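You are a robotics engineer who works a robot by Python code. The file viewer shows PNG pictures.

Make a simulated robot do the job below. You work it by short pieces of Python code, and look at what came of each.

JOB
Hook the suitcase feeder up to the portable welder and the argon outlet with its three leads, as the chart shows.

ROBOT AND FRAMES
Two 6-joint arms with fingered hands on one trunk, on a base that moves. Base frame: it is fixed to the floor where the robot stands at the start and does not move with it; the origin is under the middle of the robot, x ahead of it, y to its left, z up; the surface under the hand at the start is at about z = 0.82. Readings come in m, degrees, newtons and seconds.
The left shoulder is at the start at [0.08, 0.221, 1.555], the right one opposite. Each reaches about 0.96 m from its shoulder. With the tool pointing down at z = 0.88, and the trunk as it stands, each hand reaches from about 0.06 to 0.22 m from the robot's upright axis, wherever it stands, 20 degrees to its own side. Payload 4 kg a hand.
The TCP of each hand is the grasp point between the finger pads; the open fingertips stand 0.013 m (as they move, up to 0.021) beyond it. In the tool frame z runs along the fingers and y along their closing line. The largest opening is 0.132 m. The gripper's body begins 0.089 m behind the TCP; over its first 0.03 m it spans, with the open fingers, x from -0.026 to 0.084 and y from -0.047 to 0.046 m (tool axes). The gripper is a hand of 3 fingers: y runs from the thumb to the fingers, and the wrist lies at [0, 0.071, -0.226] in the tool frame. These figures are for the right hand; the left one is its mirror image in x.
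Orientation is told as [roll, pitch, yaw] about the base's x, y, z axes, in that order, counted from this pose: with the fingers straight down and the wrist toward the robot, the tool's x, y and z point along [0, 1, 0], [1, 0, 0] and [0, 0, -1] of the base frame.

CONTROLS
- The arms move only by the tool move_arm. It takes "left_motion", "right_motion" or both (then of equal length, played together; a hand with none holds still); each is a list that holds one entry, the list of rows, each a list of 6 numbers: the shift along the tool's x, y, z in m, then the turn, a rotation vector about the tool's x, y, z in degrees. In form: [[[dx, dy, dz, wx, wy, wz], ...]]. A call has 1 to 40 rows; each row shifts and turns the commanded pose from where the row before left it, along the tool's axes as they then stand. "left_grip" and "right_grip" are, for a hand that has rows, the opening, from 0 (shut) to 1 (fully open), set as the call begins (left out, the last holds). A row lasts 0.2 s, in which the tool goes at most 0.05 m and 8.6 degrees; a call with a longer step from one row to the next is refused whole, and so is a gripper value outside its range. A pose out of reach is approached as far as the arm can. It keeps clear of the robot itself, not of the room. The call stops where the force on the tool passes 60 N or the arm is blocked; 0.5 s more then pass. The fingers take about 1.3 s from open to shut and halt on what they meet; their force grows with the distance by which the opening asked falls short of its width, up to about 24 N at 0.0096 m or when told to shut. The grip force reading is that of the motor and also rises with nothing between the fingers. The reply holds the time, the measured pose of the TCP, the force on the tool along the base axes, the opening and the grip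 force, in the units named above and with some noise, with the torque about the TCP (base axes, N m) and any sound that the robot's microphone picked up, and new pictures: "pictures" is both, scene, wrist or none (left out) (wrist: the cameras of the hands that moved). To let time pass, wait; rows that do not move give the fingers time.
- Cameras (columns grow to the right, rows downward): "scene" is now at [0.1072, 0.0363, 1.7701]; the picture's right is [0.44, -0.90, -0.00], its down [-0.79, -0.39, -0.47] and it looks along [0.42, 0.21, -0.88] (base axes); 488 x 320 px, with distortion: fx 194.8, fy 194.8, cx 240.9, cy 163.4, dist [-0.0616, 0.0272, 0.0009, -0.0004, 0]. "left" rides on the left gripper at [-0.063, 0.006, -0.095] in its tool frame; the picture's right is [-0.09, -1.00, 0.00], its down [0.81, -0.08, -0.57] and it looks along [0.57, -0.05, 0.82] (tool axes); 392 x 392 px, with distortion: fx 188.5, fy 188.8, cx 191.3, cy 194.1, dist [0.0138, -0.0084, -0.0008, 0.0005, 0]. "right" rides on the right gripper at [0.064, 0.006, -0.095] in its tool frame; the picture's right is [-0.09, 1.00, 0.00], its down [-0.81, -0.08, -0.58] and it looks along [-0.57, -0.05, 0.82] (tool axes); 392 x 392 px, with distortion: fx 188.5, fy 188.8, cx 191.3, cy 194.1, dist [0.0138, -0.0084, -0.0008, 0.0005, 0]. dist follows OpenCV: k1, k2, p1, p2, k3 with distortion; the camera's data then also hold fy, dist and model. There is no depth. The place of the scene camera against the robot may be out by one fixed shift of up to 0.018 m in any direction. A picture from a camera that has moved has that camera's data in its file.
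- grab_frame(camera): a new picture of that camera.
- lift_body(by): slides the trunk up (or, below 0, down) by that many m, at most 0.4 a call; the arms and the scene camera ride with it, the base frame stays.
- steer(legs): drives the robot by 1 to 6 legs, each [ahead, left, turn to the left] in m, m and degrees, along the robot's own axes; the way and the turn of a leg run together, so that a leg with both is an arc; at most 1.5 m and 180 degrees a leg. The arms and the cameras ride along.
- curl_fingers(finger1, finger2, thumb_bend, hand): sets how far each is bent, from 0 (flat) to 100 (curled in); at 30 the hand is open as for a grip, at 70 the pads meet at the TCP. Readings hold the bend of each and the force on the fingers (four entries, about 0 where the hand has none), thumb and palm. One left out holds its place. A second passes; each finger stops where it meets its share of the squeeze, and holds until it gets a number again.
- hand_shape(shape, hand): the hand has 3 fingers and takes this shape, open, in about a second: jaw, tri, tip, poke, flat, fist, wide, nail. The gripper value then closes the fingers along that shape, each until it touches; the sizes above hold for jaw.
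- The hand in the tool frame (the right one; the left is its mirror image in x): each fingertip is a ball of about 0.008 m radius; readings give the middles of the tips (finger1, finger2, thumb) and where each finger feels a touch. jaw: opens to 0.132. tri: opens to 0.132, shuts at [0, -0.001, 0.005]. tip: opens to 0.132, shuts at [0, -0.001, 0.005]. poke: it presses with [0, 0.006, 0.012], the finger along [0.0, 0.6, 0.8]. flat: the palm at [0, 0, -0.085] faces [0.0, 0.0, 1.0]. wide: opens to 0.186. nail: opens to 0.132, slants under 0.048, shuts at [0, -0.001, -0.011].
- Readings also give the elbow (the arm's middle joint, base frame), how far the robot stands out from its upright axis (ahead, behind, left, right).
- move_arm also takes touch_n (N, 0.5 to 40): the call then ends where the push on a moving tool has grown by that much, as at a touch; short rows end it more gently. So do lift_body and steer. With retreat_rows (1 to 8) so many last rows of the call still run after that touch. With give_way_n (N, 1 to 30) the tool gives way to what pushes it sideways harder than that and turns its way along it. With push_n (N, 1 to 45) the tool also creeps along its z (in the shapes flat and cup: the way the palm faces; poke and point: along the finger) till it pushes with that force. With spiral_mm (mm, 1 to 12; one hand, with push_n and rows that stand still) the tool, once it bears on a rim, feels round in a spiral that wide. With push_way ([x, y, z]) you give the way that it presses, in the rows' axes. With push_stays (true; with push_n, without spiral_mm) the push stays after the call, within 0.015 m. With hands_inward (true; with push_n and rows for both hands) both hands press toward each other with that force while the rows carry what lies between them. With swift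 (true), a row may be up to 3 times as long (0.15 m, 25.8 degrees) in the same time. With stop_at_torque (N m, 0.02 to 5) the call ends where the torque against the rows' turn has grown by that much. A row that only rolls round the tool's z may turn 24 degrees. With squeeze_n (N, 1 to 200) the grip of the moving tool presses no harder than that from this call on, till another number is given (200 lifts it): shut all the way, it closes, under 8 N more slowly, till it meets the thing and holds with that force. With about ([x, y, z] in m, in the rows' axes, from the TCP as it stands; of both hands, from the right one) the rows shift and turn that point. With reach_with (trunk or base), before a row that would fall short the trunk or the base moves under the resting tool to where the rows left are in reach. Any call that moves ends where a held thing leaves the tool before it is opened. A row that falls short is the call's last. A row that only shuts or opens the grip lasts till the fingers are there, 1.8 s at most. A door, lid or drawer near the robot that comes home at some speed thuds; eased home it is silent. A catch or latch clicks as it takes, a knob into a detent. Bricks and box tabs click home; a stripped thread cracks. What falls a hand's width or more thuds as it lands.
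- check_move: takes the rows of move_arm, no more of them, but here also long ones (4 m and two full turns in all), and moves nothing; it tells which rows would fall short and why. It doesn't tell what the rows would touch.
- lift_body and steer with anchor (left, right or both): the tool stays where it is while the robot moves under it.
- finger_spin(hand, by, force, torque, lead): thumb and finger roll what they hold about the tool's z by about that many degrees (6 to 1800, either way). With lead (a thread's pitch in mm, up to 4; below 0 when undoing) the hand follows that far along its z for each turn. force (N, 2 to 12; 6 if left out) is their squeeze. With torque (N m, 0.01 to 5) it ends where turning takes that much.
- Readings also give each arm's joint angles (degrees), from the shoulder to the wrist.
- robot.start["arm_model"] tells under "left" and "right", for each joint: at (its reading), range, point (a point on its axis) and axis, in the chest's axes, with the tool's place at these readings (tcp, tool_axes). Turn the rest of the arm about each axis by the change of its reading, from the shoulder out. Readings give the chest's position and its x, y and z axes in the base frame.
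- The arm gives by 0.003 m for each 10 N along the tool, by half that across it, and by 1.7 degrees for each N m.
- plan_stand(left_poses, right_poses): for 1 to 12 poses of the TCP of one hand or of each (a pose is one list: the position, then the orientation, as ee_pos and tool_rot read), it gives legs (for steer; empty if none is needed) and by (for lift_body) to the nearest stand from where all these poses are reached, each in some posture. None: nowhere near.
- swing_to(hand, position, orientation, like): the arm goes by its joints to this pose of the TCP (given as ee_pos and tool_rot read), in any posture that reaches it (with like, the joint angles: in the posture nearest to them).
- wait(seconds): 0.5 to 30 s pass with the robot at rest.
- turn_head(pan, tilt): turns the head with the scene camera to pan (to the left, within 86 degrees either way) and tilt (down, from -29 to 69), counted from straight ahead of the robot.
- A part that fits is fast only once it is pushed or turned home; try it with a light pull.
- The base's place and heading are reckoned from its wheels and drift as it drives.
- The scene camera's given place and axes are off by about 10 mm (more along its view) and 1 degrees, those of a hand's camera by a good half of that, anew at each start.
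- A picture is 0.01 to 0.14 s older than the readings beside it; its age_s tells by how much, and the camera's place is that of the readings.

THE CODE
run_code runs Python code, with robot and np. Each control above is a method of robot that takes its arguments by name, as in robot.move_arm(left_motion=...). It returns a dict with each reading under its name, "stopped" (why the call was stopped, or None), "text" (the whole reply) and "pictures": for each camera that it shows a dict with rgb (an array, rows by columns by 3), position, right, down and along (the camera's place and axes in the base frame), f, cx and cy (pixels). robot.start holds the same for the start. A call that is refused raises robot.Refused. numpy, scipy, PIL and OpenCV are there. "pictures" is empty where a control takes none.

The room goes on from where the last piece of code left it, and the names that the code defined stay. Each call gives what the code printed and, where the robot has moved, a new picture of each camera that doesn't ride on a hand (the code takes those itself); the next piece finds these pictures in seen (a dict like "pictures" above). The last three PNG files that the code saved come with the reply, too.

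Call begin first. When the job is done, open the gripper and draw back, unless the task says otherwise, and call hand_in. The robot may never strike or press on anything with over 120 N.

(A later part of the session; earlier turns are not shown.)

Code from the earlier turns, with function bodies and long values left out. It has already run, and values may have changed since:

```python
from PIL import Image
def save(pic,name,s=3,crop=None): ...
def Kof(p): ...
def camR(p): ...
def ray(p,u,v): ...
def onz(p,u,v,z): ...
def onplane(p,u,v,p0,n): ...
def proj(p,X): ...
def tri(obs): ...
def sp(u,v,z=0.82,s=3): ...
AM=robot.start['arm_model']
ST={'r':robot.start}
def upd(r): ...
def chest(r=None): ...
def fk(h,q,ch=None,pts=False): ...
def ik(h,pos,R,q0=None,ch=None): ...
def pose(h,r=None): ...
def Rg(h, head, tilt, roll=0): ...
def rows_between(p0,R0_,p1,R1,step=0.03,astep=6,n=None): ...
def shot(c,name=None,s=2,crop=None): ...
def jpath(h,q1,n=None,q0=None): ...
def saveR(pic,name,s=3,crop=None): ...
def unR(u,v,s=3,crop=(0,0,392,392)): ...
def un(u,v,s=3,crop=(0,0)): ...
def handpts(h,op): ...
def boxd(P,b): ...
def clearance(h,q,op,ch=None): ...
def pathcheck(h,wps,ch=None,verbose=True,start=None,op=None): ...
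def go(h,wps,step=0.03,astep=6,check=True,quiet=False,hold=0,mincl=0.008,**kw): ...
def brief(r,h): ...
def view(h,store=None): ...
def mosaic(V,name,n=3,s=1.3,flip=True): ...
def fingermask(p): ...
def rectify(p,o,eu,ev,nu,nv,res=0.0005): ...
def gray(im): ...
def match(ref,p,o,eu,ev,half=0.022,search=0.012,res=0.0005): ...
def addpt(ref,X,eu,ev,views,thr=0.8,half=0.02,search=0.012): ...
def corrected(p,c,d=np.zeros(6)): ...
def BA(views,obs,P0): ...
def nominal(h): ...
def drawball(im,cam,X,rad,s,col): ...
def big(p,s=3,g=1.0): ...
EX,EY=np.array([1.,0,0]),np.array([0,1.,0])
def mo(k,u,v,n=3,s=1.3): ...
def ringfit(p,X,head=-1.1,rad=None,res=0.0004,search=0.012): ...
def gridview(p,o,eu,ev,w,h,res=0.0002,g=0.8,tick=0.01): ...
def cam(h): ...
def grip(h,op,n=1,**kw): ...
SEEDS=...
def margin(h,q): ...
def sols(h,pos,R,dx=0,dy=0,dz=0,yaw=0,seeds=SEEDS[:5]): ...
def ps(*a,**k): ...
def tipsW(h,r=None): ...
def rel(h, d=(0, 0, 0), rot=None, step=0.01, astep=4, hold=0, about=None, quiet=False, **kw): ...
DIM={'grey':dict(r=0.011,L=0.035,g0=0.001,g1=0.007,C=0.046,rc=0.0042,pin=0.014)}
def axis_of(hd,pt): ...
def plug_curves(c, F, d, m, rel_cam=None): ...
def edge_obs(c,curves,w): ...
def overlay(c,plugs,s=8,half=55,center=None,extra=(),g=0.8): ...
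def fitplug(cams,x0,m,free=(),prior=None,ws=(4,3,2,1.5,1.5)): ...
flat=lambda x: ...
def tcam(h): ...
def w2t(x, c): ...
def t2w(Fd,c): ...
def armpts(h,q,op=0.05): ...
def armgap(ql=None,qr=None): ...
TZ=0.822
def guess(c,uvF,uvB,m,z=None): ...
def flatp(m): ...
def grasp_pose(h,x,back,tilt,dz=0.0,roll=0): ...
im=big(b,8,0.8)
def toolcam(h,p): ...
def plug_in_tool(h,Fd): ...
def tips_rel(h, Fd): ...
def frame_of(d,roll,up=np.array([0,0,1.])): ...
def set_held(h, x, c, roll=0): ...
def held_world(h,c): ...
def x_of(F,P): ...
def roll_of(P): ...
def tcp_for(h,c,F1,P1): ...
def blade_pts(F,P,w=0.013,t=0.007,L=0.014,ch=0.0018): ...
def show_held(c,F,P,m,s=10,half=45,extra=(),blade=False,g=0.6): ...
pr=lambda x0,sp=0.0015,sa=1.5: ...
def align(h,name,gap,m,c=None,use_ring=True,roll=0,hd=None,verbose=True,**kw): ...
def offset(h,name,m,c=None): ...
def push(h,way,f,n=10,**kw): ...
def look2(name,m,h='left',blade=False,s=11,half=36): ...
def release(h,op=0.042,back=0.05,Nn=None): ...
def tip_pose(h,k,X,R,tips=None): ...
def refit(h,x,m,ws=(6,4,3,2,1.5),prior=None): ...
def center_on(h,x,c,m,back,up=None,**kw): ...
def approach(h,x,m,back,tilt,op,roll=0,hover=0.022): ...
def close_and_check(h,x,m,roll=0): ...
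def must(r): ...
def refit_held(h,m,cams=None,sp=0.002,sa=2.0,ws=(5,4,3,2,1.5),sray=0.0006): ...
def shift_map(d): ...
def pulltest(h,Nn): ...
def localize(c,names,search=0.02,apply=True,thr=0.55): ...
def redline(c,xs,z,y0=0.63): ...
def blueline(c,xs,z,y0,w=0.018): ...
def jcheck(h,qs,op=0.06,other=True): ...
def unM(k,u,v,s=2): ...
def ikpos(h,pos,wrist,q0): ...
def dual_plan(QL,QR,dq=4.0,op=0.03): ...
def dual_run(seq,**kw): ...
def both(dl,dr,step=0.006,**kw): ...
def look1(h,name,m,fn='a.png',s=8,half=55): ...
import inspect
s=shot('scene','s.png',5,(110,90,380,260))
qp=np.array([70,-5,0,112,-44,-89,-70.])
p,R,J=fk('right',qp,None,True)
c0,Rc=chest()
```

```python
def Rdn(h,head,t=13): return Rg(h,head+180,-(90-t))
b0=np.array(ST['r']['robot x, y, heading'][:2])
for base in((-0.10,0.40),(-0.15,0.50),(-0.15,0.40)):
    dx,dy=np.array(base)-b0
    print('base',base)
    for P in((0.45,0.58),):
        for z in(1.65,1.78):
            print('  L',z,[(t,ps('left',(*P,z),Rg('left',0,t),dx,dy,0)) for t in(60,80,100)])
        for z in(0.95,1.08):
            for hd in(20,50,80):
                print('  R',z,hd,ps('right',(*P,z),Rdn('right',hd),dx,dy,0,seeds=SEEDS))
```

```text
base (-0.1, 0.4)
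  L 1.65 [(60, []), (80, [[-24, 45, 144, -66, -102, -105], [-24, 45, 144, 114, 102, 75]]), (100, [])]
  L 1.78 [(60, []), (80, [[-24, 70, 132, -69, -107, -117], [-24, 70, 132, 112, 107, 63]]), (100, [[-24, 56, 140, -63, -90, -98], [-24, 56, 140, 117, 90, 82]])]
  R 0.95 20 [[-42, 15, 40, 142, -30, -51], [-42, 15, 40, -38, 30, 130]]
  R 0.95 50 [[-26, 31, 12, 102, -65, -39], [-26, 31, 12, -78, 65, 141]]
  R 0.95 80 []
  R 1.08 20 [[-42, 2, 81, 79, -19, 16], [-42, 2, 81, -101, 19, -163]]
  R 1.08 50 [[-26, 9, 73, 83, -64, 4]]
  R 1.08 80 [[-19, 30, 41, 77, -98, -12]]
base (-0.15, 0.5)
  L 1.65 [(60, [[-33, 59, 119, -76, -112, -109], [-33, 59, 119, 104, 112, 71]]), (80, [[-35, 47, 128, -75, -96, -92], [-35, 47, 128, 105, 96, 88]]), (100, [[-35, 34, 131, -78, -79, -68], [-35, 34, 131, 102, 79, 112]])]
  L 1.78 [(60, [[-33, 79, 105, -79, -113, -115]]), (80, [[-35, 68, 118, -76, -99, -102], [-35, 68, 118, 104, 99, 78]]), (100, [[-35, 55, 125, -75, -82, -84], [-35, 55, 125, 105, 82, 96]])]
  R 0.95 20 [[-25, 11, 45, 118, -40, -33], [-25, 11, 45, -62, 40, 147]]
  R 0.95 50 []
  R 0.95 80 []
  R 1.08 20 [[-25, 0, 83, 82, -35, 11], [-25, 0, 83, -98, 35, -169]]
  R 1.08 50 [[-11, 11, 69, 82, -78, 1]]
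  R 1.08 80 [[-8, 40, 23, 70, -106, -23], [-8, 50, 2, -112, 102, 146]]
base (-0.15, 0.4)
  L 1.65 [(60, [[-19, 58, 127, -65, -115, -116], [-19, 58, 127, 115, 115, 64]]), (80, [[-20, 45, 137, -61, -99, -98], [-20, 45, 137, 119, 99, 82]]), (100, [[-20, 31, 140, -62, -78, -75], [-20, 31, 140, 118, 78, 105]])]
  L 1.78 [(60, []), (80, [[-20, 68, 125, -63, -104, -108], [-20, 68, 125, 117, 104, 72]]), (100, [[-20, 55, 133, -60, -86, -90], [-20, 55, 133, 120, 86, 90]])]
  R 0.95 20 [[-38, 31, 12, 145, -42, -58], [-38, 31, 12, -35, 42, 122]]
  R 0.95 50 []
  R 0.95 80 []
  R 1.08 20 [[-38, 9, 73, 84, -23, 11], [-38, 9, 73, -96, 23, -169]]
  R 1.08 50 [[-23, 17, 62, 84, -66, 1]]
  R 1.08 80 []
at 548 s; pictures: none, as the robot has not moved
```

```python
r=go('right',jpath('right',qp),step=0.05,astep=8,mincl=0.02)
r=go('left',[((0.42,0.42,1.08),Rg('left',10,30))],mincl=0.02,grip=0.06/0.132)
r=upd(robot.steer(legs=[[0,0.25,0]]));print(r['robot x, y, heading'],r['stopped']);brief(r,'left')
saveR(cam('left'),'l.png',2)
```

```text
right t 552.6 pos [0.1249, -0.5062, 1.0734] rot [-30.4, -2.2, 5.6] F [0.6, -0.4, -0.3] T [0.0, 0.0, -0.01] op 0.0348 gf 0.0 ff [0.0, 0.1, 0.0, 0.0, 0.1, 0.0] q [71, -5, 0, 112, -44, -89, -71]  
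left t 554.4 pos [0.4204, 0.4197, 1.0793] rot [29.8, -0.1, -79.9] F [-0.1, -0.8, -0.3] T [0.03, 0.0, -0.02] op 0.0598 gf 0.1 ff [0.0, 0.0, 0.0, 0.0, 0.0, 0.0] q [-10, -17, 0, 124, -47, -94, -68]  
[-0.0176, 0.4097, -0.5] None
left t 557.1 pos [0.4216, 0.6703, 1.079] rot [29.8, -0.1, -80.0] F [0.1, 0.3, -0.1] T [0.01, -0.01, -0.02] op 0.0596 gf 0.1 ff [0.1, 0.0, 0.0, 0.0, 0.0, 0.0] q [-10, -17, 0, 124, -47, -94, -68]
at 558 s; pictures: scene, l.png
```

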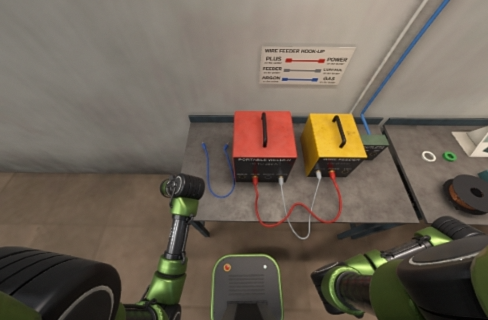

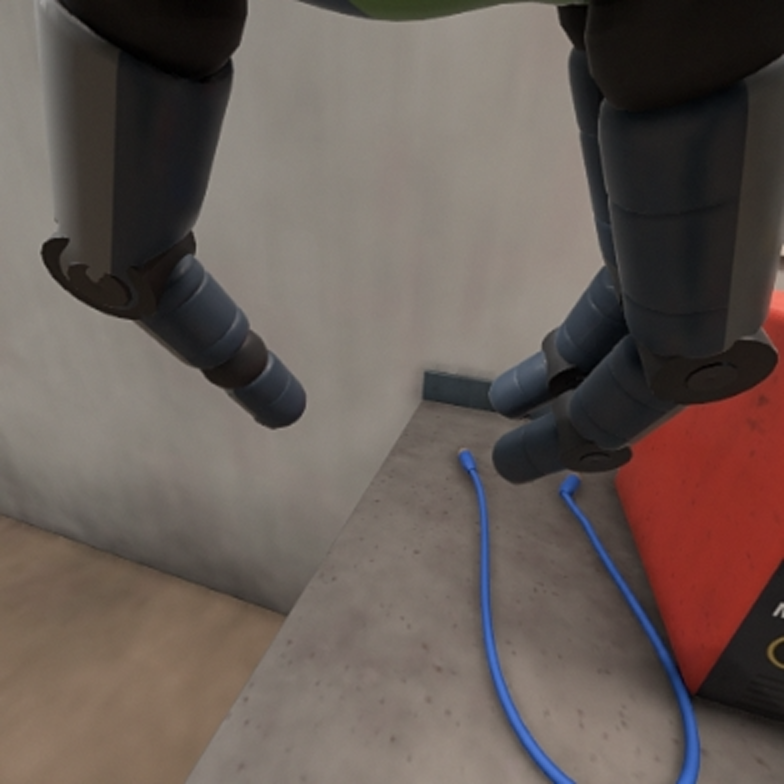

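```python
r=upd(robot.steer(legs=[[0.145,0,0]]));print(r['robot x, y, heading'],r['stopped']);brief(r,'left')
r=upd(robot.lift_body(by=-0.11));print(r['chest position'],r['stopped']);brief(r,'left')
r=go('left',[((0.72,0.655,0.93),Rg('left',15,12))],mincl=0.02,step=0.02)
c=cam('left');saveR(c,'l.png',2)
m=DIM['blue']
save(gridview(c,(0.78,0.66,TZ+m['r']),-EY,-EX,0.14,0.14,res=0.0002),'g.png',1)
```

```text
[0.1258, 0.4104, -0.0] None
left t 559.6 pos [0.5701, 0.6705, 1.0776] rot [29.7, -0.1, -80.1] F [0.5, -0.3, -0.7] T [0.02, 0.0, -0.02] op 0.0596 gf 0.1 ff [0.0, 0.0, 0.0, 0.0, 0.0, 0.0] q [-10, -17, 0, 124, -47, -94, -68]  
[0.1282, 0.4085, 1.472] None
left t 561.4 pos [0.5672, 0.6701, 0.9688] rot [29.8, -0.1, -80.0] F [0.2, 0.6, -0.2] T [0.01, -0.01, 0.02] op 0.0596 gf 0.1 ff [0.0, 0.0, 0.1, 0.1, 0.0, 0.0] q [-10, -17, 0, 124, -47, -94, -68]  
left t 563.5 pos [0.7204, 0.655, 0.9296] rot [12.2, 0.2, -75.0] F [0.7, 1.2, -0.2] T [0.01, -0.01, 0.01] op 0.0596 gf 0.1 ff [0.1, 0.1, 0.1, 0.1, 0.0, 0.0] q [-6, 17, 0, 84, -42, -103, -73]
at 564 s; pictures: scene, l.png, g.png
```

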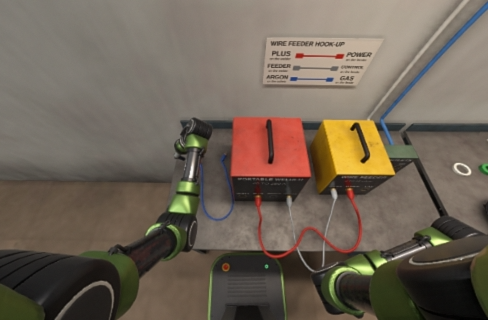

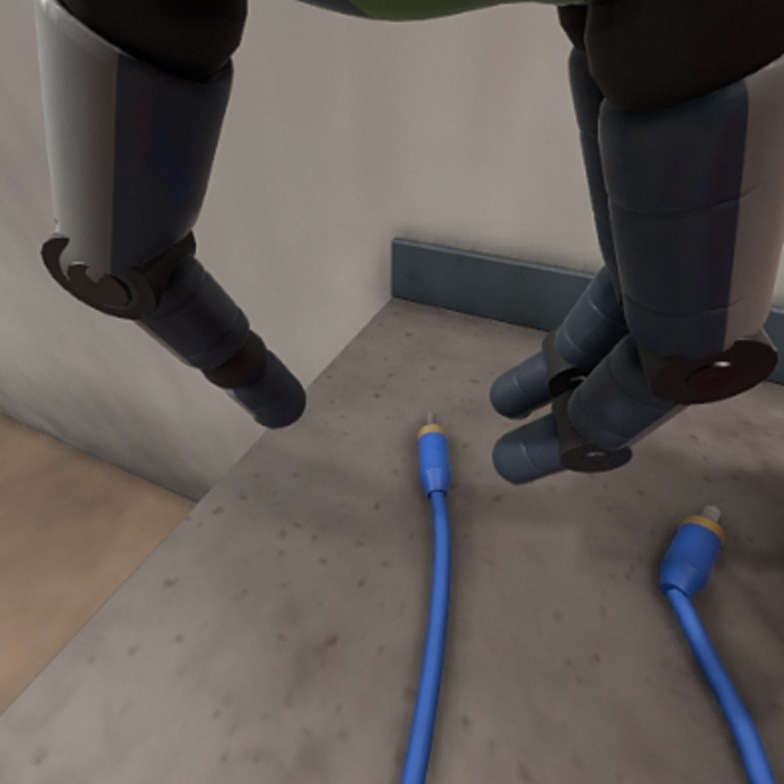

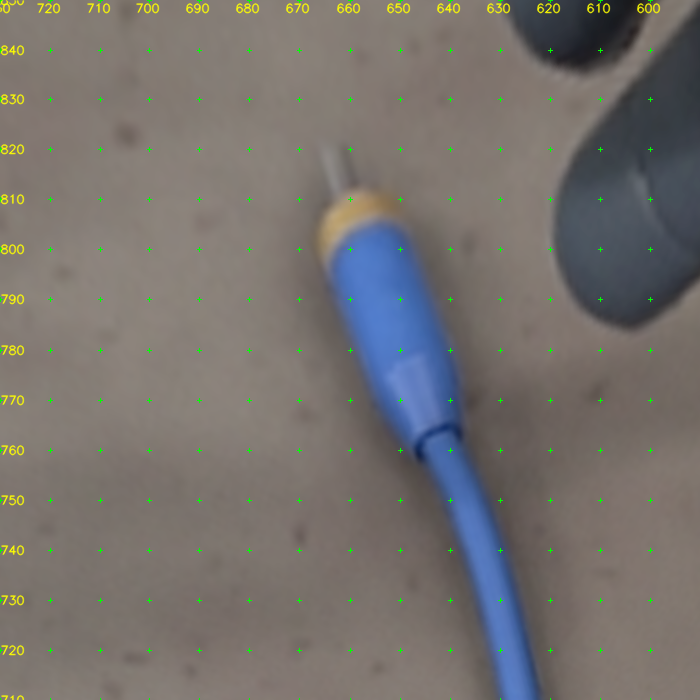

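```python
x0=np.array([0.8015,0.657,TZ+m['r'],20,0]);x,_,e=fitplug([c],x0,m,prior=flatp(m),ws=(5,4,3,2,1.5));print(x,e)
B=onz(c,*unR(697,550,2),TZ+m['r']);print(B)
g1=gridview(c,(0.785,0.65,TZ+m['r']),-EY,-EX,0.09,0.11,res=0.00018);g2=gridview(c,B,-EY,-EX,0.09,0.11,res=0.00018)
save(np.hstack([g1,g2]),'g.png',1)
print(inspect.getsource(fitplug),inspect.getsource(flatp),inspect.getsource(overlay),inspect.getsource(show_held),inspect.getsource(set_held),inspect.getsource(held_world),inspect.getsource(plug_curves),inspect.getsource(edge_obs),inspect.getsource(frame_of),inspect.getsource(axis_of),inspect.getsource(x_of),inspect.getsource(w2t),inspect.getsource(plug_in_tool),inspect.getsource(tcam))
```

```text
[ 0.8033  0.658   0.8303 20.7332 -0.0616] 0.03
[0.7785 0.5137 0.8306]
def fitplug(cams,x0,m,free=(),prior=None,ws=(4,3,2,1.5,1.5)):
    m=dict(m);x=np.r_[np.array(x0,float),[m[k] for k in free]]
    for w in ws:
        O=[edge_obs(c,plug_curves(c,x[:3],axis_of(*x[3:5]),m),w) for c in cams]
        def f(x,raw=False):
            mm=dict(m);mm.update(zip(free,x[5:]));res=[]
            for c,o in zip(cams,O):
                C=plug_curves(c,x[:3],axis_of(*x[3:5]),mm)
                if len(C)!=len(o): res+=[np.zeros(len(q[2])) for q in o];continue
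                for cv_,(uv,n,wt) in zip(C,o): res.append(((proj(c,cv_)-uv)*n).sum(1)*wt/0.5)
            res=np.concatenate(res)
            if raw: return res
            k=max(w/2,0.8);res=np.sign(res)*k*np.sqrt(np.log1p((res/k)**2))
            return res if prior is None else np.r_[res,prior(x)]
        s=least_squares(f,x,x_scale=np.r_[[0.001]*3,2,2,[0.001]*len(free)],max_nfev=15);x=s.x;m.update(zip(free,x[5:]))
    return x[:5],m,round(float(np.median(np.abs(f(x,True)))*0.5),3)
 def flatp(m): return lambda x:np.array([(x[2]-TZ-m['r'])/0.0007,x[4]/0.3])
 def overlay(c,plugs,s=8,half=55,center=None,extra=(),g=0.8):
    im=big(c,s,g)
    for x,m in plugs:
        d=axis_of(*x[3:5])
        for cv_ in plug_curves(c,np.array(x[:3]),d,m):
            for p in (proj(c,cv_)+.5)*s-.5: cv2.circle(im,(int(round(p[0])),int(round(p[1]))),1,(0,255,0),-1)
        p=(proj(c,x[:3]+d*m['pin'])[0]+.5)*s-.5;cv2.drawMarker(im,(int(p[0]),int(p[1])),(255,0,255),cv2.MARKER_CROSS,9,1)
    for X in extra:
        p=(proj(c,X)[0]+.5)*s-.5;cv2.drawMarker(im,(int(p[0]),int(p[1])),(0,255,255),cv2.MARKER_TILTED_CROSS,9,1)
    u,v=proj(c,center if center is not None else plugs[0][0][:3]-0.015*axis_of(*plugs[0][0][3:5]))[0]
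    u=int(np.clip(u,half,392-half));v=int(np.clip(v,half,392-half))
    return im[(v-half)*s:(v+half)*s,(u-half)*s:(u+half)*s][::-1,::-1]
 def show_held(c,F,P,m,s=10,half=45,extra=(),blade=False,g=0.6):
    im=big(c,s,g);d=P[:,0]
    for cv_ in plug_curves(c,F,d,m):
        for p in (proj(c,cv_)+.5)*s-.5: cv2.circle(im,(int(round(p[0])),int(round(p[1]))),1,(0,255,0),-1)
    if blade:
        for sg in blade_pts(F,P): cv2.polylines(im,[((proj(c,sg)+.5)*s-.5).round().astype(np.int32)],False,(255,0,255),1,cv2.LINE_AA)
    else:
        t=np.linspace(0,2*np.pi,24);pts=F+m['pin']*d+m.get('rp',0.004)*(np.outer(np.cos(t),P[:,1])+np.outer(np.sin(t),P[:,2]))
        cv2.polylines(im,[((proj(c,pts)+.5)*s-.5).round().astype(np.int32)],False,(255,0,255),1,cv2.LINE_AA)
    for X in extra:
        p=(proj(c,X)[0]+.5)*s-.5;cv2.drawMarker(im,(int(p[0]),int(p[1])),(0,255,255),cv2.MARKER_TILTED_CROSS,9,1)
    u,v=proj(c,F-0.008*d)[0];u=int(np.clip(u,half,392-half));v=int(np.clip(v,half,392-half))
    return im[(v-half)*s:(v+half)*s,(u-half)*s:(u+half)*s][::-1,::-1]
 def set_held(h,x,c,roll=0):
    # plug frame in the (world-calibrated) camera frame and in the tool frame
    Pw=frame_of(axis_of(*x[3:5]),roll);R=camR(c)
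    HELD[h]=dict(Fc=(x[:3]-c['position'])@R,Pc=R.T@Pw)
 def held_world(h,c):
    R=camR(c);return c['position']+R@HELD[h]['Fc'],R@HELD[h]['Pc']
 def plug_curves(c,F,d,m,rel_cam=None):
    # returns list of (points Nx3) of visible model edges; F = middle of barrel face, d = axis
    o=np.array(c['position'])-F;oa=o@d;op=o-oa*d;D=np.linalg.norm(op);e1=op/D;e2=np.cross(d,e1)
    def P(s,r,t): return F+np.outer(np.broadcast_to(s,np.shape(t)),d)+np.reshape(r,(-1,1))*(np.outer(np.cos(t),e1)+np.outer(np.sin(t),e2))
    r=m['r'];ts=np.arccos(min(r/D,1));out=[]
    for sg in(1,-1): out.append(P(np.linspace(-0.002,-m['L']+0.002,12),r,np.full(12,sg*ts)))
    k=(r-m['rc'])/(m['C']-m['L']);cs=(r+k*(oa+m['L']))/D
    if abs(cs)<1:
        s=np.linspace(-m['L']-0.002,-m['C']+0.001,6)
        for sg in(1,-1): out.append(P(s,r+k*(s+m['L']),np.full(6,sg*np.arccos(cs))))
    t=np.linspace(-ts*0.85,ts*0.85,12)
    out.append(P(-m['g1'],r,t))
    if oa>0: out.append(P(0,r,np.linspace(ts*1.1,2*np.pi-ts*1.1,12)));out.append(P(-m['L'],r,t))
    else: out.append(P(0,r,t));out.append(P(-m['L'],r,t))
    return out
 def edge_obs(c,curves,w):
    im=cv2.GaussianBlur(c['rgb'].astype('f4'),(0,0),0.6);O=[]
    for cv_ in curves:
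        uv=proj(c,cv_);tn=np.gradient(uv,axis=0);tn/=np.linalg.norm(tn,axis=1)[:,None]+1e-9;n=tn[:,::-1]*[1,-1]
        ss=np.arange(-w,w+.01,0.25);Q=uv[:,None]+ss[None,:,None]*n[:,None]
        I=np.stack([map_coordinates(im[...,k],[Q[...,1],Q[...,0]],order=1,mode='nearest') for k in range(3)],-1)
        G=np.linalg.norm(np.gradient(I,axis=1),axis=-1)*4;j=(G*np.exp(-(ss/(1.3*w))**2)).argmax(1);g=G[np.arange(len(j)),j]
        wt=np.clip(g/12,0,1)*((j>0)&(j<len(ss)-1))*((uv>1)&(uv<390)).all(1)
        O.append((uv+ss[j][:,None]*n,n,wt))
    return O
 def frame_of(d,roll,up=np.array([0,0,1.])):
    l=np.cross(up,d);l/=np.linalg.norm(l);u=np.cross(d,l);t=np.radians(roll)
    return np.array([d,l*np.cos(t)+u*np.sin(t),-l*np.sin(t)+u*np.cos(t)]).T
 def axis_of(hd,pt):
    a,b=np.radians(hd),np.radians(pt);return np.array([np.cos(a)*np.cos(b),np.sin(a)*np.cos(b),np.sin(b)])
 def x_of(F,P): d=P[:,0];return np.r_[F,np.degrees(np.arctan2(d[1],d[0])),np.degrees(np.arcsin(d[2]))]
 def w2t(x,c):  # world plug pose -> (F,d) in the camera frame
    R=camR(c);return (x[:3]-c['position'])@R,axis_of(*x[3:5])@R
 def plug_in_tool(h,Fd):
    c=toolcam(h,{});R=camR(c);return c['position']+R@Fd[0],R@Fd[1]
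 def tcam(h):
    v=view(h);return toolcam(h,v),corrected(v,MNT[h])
at 564 s; pictures: g.png
```

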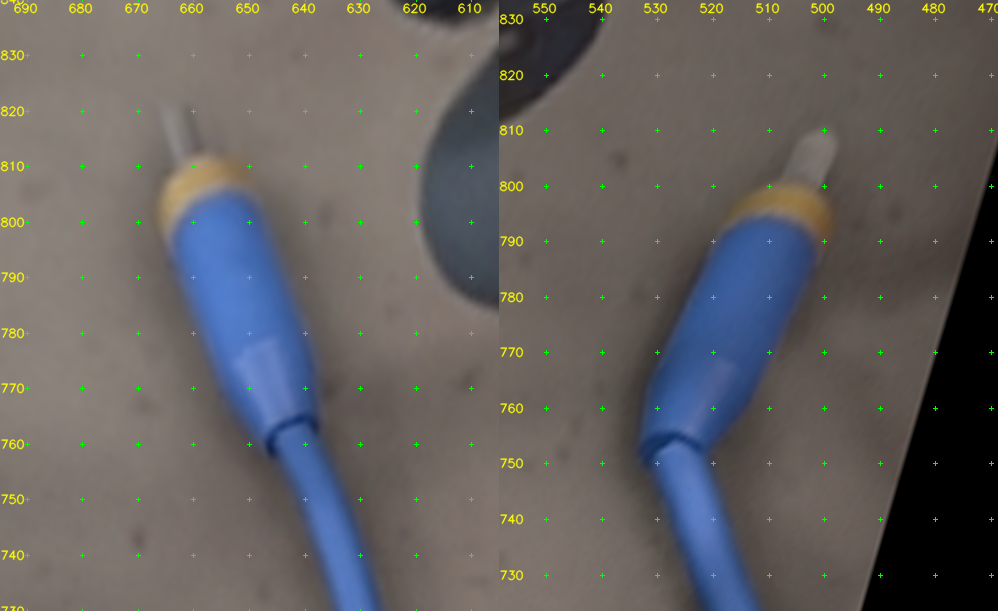

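```python
x,c=approach('left',x,m,0.023,4,0.034,roll=-1.0)
brief(ST['r'],'left')
save(overlay(c,[(x,m)]),'a.png',1)
```

```text
[ 0.8049  0.6584  0.8313 19.6883 -0.0965] 0.228 [[36.1, -26.8, 19.4], [10.6, -26.3, 21.0], [24.7, 24.5, 20.3]]
[ 0.8019  0.6585  0.8301 20.6552 -0.1854] 0.236 [[35.0, -25.1, 7.7], [9.4, -25.1, 9.3], [22.7, 26.0, 8.5]]
left t 571.3 pos [0.7786, 0.65, 0.8352] rot [3.8, -1.0, -69.3] F [0.1, -1.1, 0.2] T [0.01, 0.0, 0.0] op 0.0347 gf 0.1 ff [0.0, 0.1, 0.0, 0.0, 0.4, 0.0] q [-4, 40, 0, 31, -36, -88, -56] STOP stopped in row 8 (left hand): the force on the tool changed by as much as was asked; the commanded pose now lies on the row's line, as far along as the tool got
   >> stopped in row 8 (left hand): the force on the tool changed by as much as was asked; the commanded pose now lies on the row's line, as far along as the tool got
[0.8298 0.8314 0.8306]
[ 0.8014  0.6583  0.8306 20.5455 -0.1945] 0.212 [[35.8, -26.1, -0.5], [10.3, -26.0, 1.2], [23.2, 26.0, 0.5]]
left t 571.8 pos [0.7808, 0.6488, 0.8356] rot [3.8, -1.0, -69.3] F [0.4, 0.3, 0.4] T [0.02, -0.01, 0.0] op 0.0352 gf 0.1 ff [0.0, 0.0, 0.1, 0.0, 0.4, 0.0] q [-4, 41, 0, 30, -36, -87, -56]
at 572 s; pictures: scene, a.png
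```

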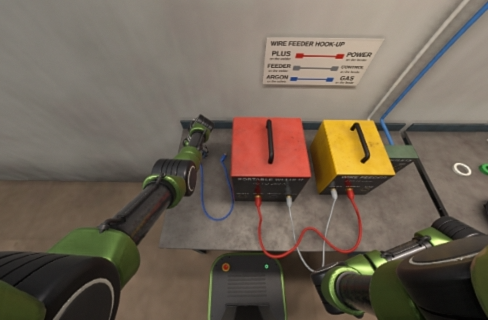

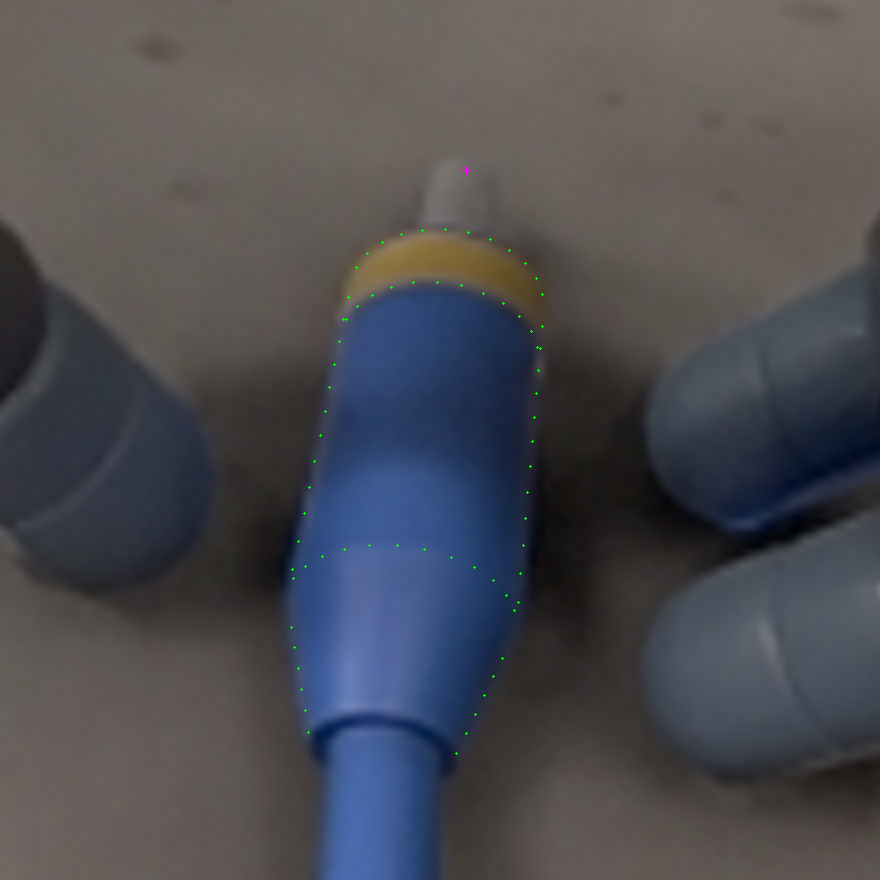

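```python
d=axis_of(x[3],0)
r=rel('left',0.001*d+[0,0,-0.0003],step=0.001,quiet=True)
r=grip('left',0.0,5,squeeze_n=200);brief(r,'left')
x,c,e=refit('left',x,m);print(x,e,tips_rel('left',w2t(x,c)).tolist());set_held('left',x,c,0)
print(ST['r']['left_touch'])
save(overlay(c,[(x,m)]),'a.png',1)
```

```text
left t 574.6 pos [0.7801, 0.6498, 0.8353] rot [3.8, -1.0, -69.3] F [0.7, 1.0, 1.5] T [-0.01, -0.02, -0.03] op 0.0148 gf 24.3 ff [12.1, 11.4, 0.0, 0.0, 22.0, 0.1] q [-4, 41, 0, 29, -36, -87, -56]  
[ 0.8021  0.6587  0.8299 23.3822 -0.1254] 0.215 [[34.9, -13.6, -1.2], [10.6, -14.3, -0.3], [21.9, 13.9, 1.8]]
[[-0.0106, 0.0104, 0.0056], [0.011, 0.009, 0.0049], [0.0006, -0.0076, 0.0047]]
at 575 s; pictures: scene, a.png
```

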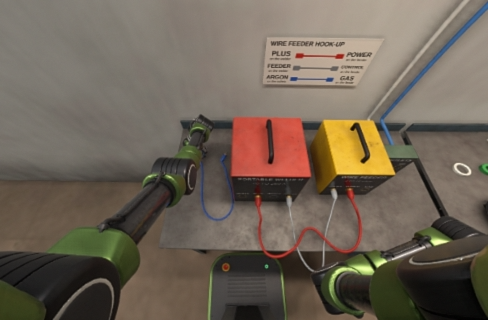

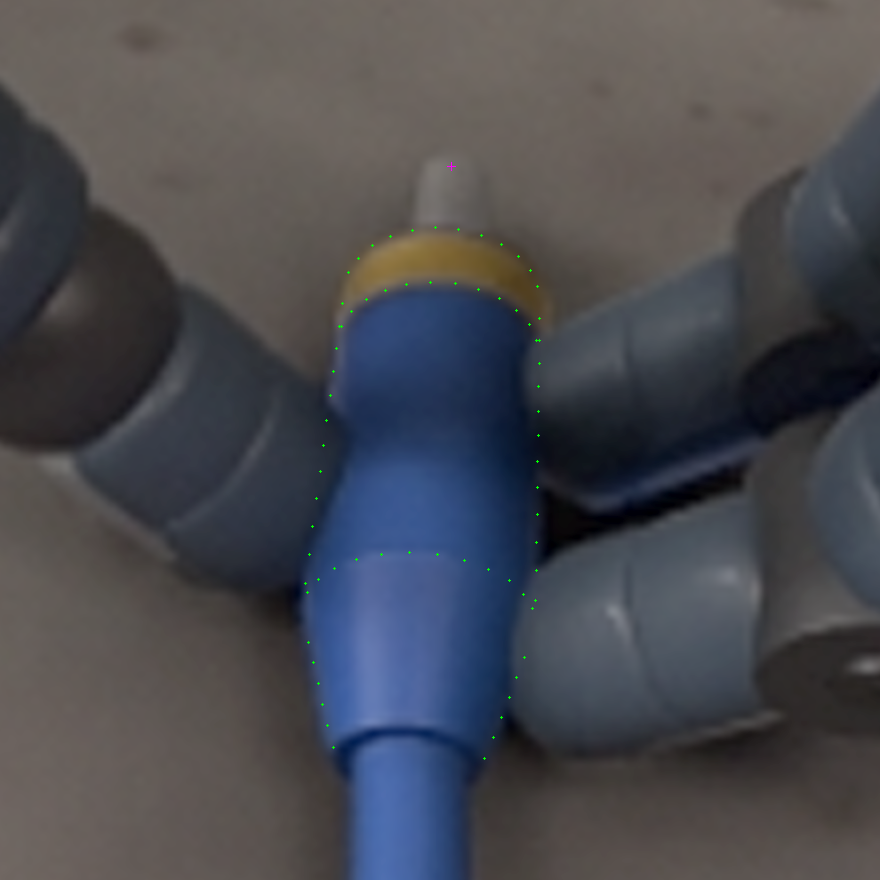

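```python
r=rel('left',(-0.004,-0.001,0.025),step=0.004)
c=refit_held('left',m)
r=go('left',[((0.75,0.645,0.93),Rg('left',18,18))],step=0.01,astep=3,mincl=0.0)
c=refit_held('left',m);F,P=held_world('left',c)
save(show_held(c,F,P,m,8,55),'a.png',1);saveR(c,'l.png',2)
```

```text
left t 576.9 pos [0.7769, 0.6493, 0.8609] rot [3.8, -1.0, -69.3] F [-0.9, 0.6, 0.4] T [0.0, 0.0, 0.01] op 0.0148 gf 24.2 ff [11.4, 11.3, 0.1, 0.0, 22.4, 0.0] q [-5, 36, 0, 43, -36, -94, -61]  
held change mm [ 0.4 -0.4 -0.2] deg [-1.3 -0.1] 0.211
left t 579.6 pos [0.7502, 0.6448, 0.9281] rot [17.9, 0.1, -71.8] F [-0.2, -0.8, 0.1] T [0.01, 0.02, -0.02] op 0.0148 gf 24.1 ff [11.2, 11.0, 0.0, 0.0, 22.0, 0.1] q [-8, 19, 0, 80, -44, -101, -65]  
held change mm [-0.1  0.2 -0.1] deg [0.7 0.4] 0.168
at 580 s; pictures: scene, a.png, l.png
```

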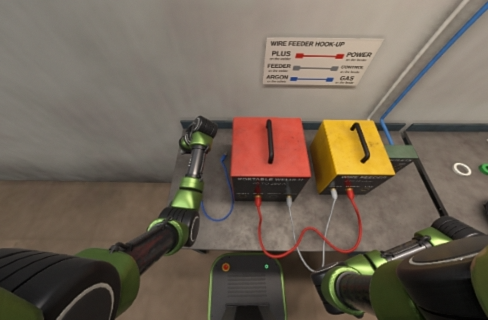

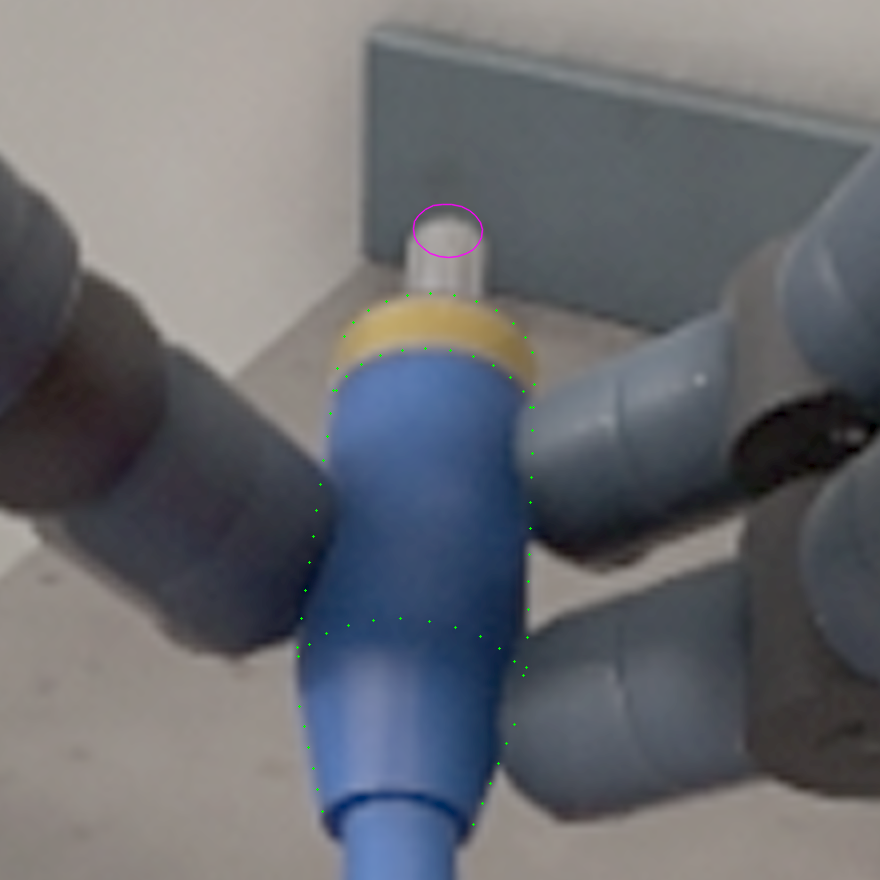

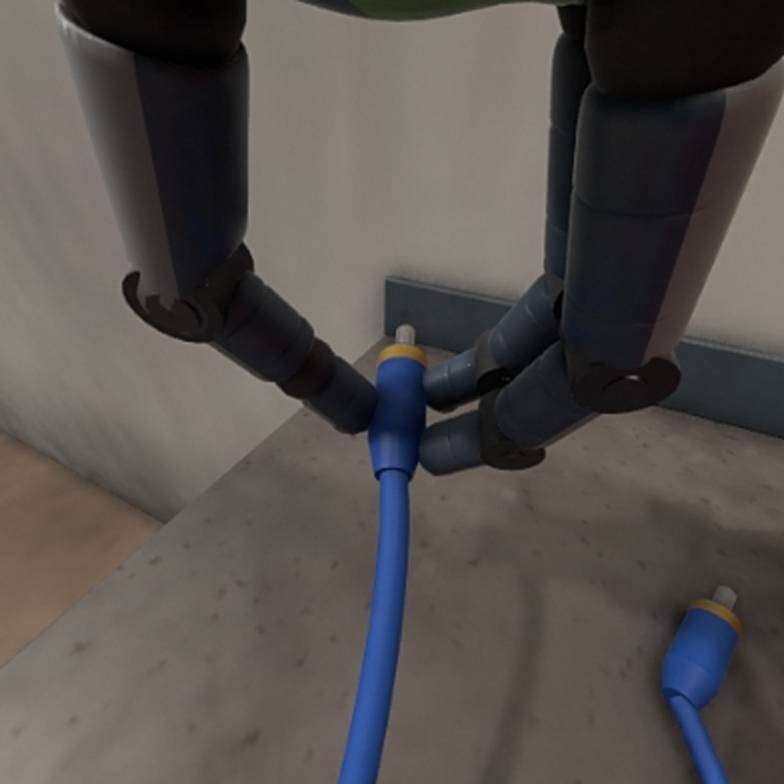

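```python
r=upd(robot.lift_body(by=0.105));brief(r,'left')
r=go('left',[((0.70,0.635,1.15),Rg('left',12,42))],step=0.012,astep=3,mincl=0.0)
r=upd(robot.steer(legs=[[-0.14,0,0]]));print(r['robot x, y, heading'],r['stopped']);brief(r,'left')
r=go('left',[((0.60,0.625,1.30),Rg('left',5,62))],step=0.012,astep=3,mincl=0.0)
c=refit_held('left',m);saveR(c,'l.png',2)
s=shot('scene','s.png',5,(120,80,330,240))
```

```text
left t 582.1 pos [0.751, 0.6447, 1.033] rot [17.9, 0.1, -71.8] F [0.4, -0.3, -0.4] T [-0.02, 0.01, -0.01] op 0.0146 gf 23.4 ff [11.1, 11.9, 0.1, 0.1, 22.6, 0.0] q [-8, 19, 0, 80, -44, -101, -65]  
left t 584.8 pos [0.6995, 0.634, 1.1522] rot [42.1, -0.2, -78.3] F [0.9, -1.0, -1.0] T [-0.03, -0.01, 0.01] op 0.0143 gf 23.3 ff [10.9, 11.3, 0.0, 0.1, 22.6, 0.0] q [-15, 1, 0, 115, -54, -96, -64]  
[-0.0116, 0.4069, -0.1] None
left t 587.1 pos [0.561, 0.636, 1.1498] rot [42.1, -0.2, -78.2] F [0.3, -0.1, -1.2] T [-0.04, 0.02, -0.02] op 0.0143 gf 24.3 ff [10.8, 11.3, 0.0, 0.0, 22.6, 0.1] q [-15, 1, 0, 115, -54, -96, -64]  
left t 590.3 pos [0.5984, 0.6228, 1.3016] rot [62.1, 0.0, -85.2] F [-1.1, 0.3, 0.5] T [0.0, 0.0, 0.02] op 0.0143 gf 23.4 ff [10.9, 11.3, 0.0, 0.0, 22.5, 0.1] q [-15, 5, 0, 128, -57, -86, -67]  
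held change mm [ 0.3  0.8 -0.2] deg [ 0.5 -0.9] 0.231
at 591 s; pictures: scene, l.png, s.png
```

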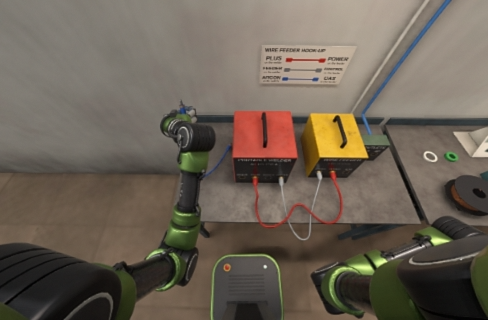

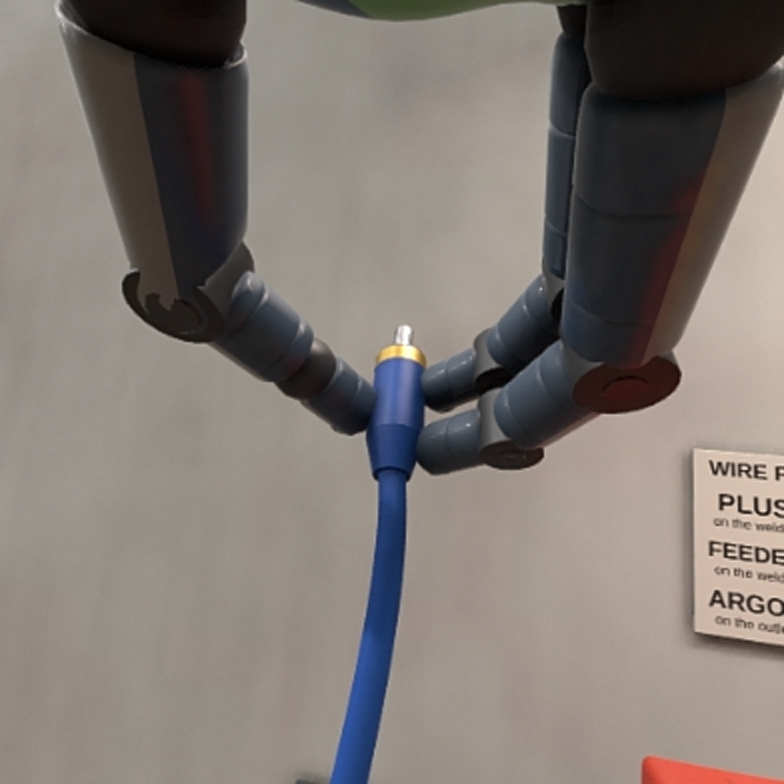

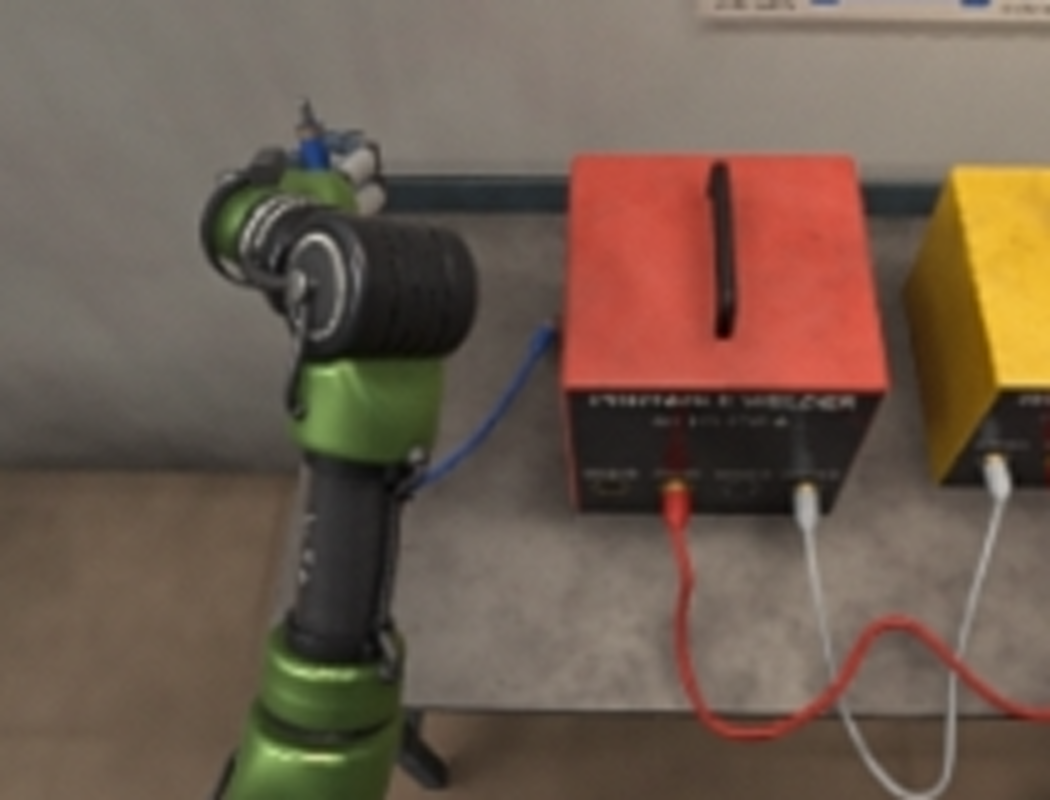

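```python
r=upd(robot.steer(legs=[[-0.135,0,0]]));print(r['robot x, y, heading'],r['stopped']);brief(r,'left')
r=go('left',[((0.46,0.62,1.50),Rg('left',0,80))],step=0.01,astep=3,mincl=0.0)
s=shot('scene','s1.png',4,(120,60,330,240))
r=go('left',[((0.46,0.61,1.60),Rg('left',0,88))],step=0.006,astep=3,mincl=0.0)
s=shot('scene','s2.png',4,(120,60,330,240))
```

```text
[-0.151, 0.4073, -0.2] None
left t 593.0 pos [0.4625, 0.6222, 1.2994] rot [62.0, -0.1, -85.3] F [0.1, -0.5, -0.5] T [-0.01, 0.0, 0.01] op 0.0143 gf 24.0 ff [10.8, 11.4, 0.0, 0.0, 22.7, 0.0] q [-15, 5, 0, 127, -57, -86, -67]  
left t 599.1 pos [0.456, 0.6216, 1.5019] rot [80.1, 0.0, -90.2] F [0.1, -0.4, -1.1] T [0.0, -0.02, 0.0] op 0.0143 gf 23.8 ff [11.1, 11.4, 0.0, 0.1, 22.6, 0.0] q [-14, 19, 0, 141, -54, -86, -80]  
left t 603.2 pos [0.4613, 0.6095, 1.5995] rot [88.2, 0.2, -89.9] F [0.2, 0.6, -1.6] T [0.02, -0.02, -0.02] op 0.0143 gf 23.8 ff [11.1, 11.3, 0.0, 0.0, 22.8, 0.1] q [-17, 31, 0, 140, -57, -87, -84]
at 604 s; pictures: scene, s1.png, s2.png
```

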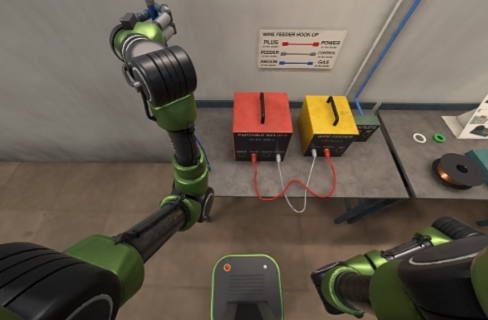

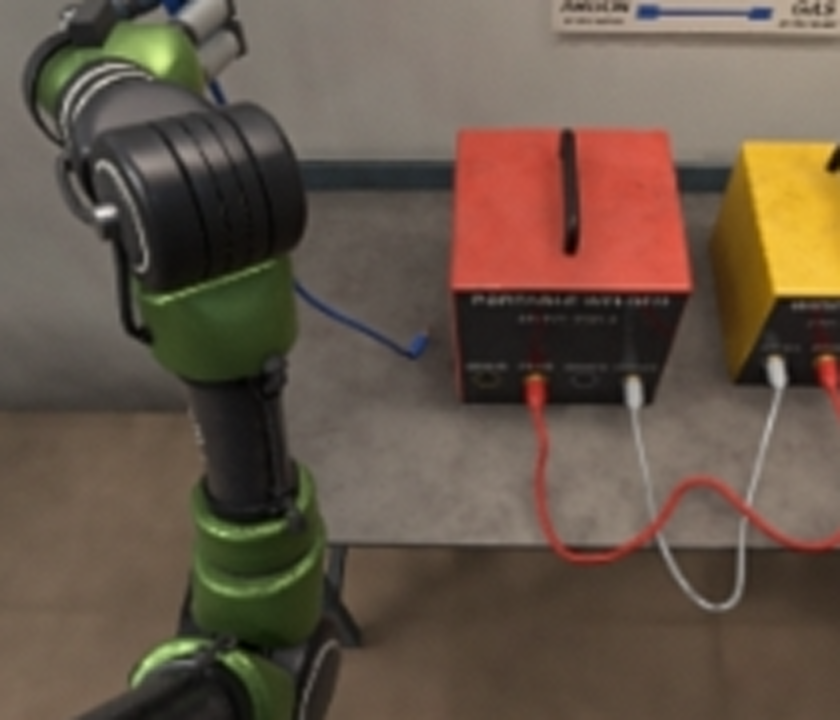

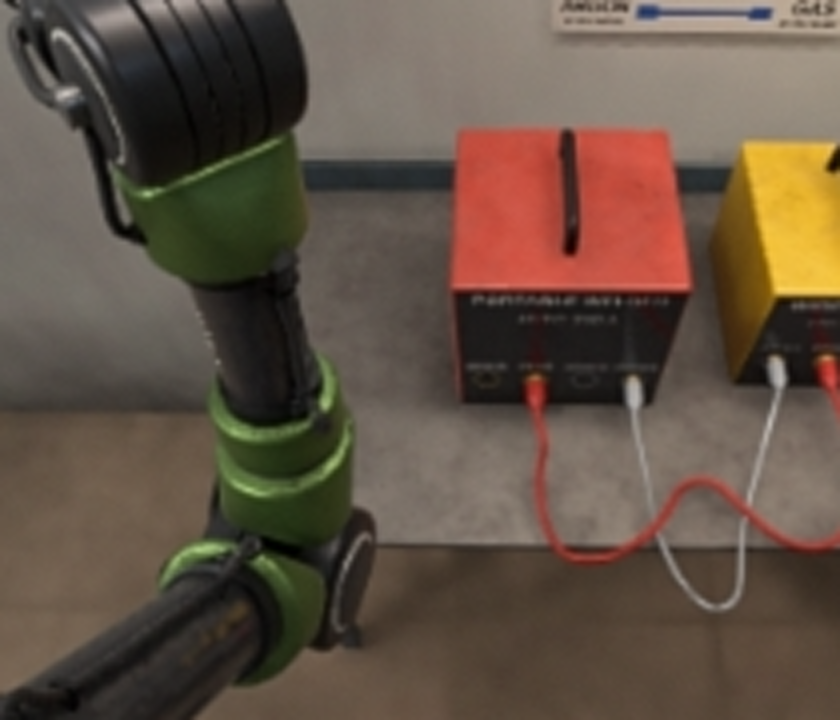

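```python
r=go('left',[((0.46,0.60,1.78),Rg('left',0,92))],step=0.008,astep=3,mincl=0.0)
Rv=Rdn('right',35)
Pg=np.array([0.46,0.60,1.05])
for so in(0,0.07,0.14):
    print(so,ps('right',Pg-so*Rv[:,2],Rv,seeds=SEEDS))
qv=[q for q in sols('right',Pg-0.14*Rv[:,2],Rv,seeds=SEEDS) if q[4]>0][0];print(qv)
qm=np.array([20,-10,0,105,40,-60,-20.])
W=jcheck('right',[qm,qv]);print(fk('right',qm)[0])
```

```text
left t 612.3 pos [0.4598, 0.6009, 1.7792] rot [92.0, 0.0, -89.8] F [-1.1, 0.2, -1.1] T [0.03, -0.01, 0.02] op 0.0143 gf 24.3 ff [10.3, 11.8, 0.0, 0.0, 22.5, 0.0] q [-18, 61, 0, 130, -58, -94, -98]  
0 [[-31, 15, 61, 90, -45, -2]]
0.07 [[-30, 2, 79, 84, -46, 7]]
0.14 [[-29, -9, 94, 81, -47, 11], [-29, -9, 94, -99, 47, -169]]
[-28.5615  -8.5988   0.      93.7524  80.824  -47.2269  11.1438]
right {'feeder': 0.112, 'welder': 0.065} armgap 0.188 tcp range [ 0.03 -0.25  1.05] [0.45 0.52 1.12]
[0.4442 0.1219 1.1156]
at 613 s; pictures: scene
```

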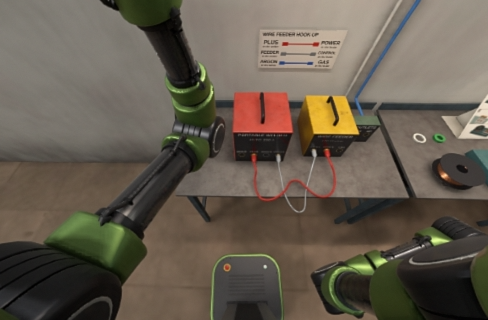

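```python
r=go('right',W,step=0.05,astep=8,mincl=0.03,grip=0.07/0.132)
r=upd(robot.wait(seconds=3))
cs=[cam('right') for i in range(3)]
save(np.hstack([c['rgb'] for c in cs]),'r.png',1.4)
```

```text
right t 619.4 pos [0.3517, 0.524, 1.0822] rot [77.1, 0.0, -54.9] F [-0.2, 0.6, 0.7] T [-0.01, 0.02, 0.02] op 0.0689 gf 0.1 ff [0.1, 0.0, 0.1, 0.0, 0.0, 0.1] q [-28, -9, 0, 94, 81, -47, 11]
at 624 s; pictures: scene, r.png
```

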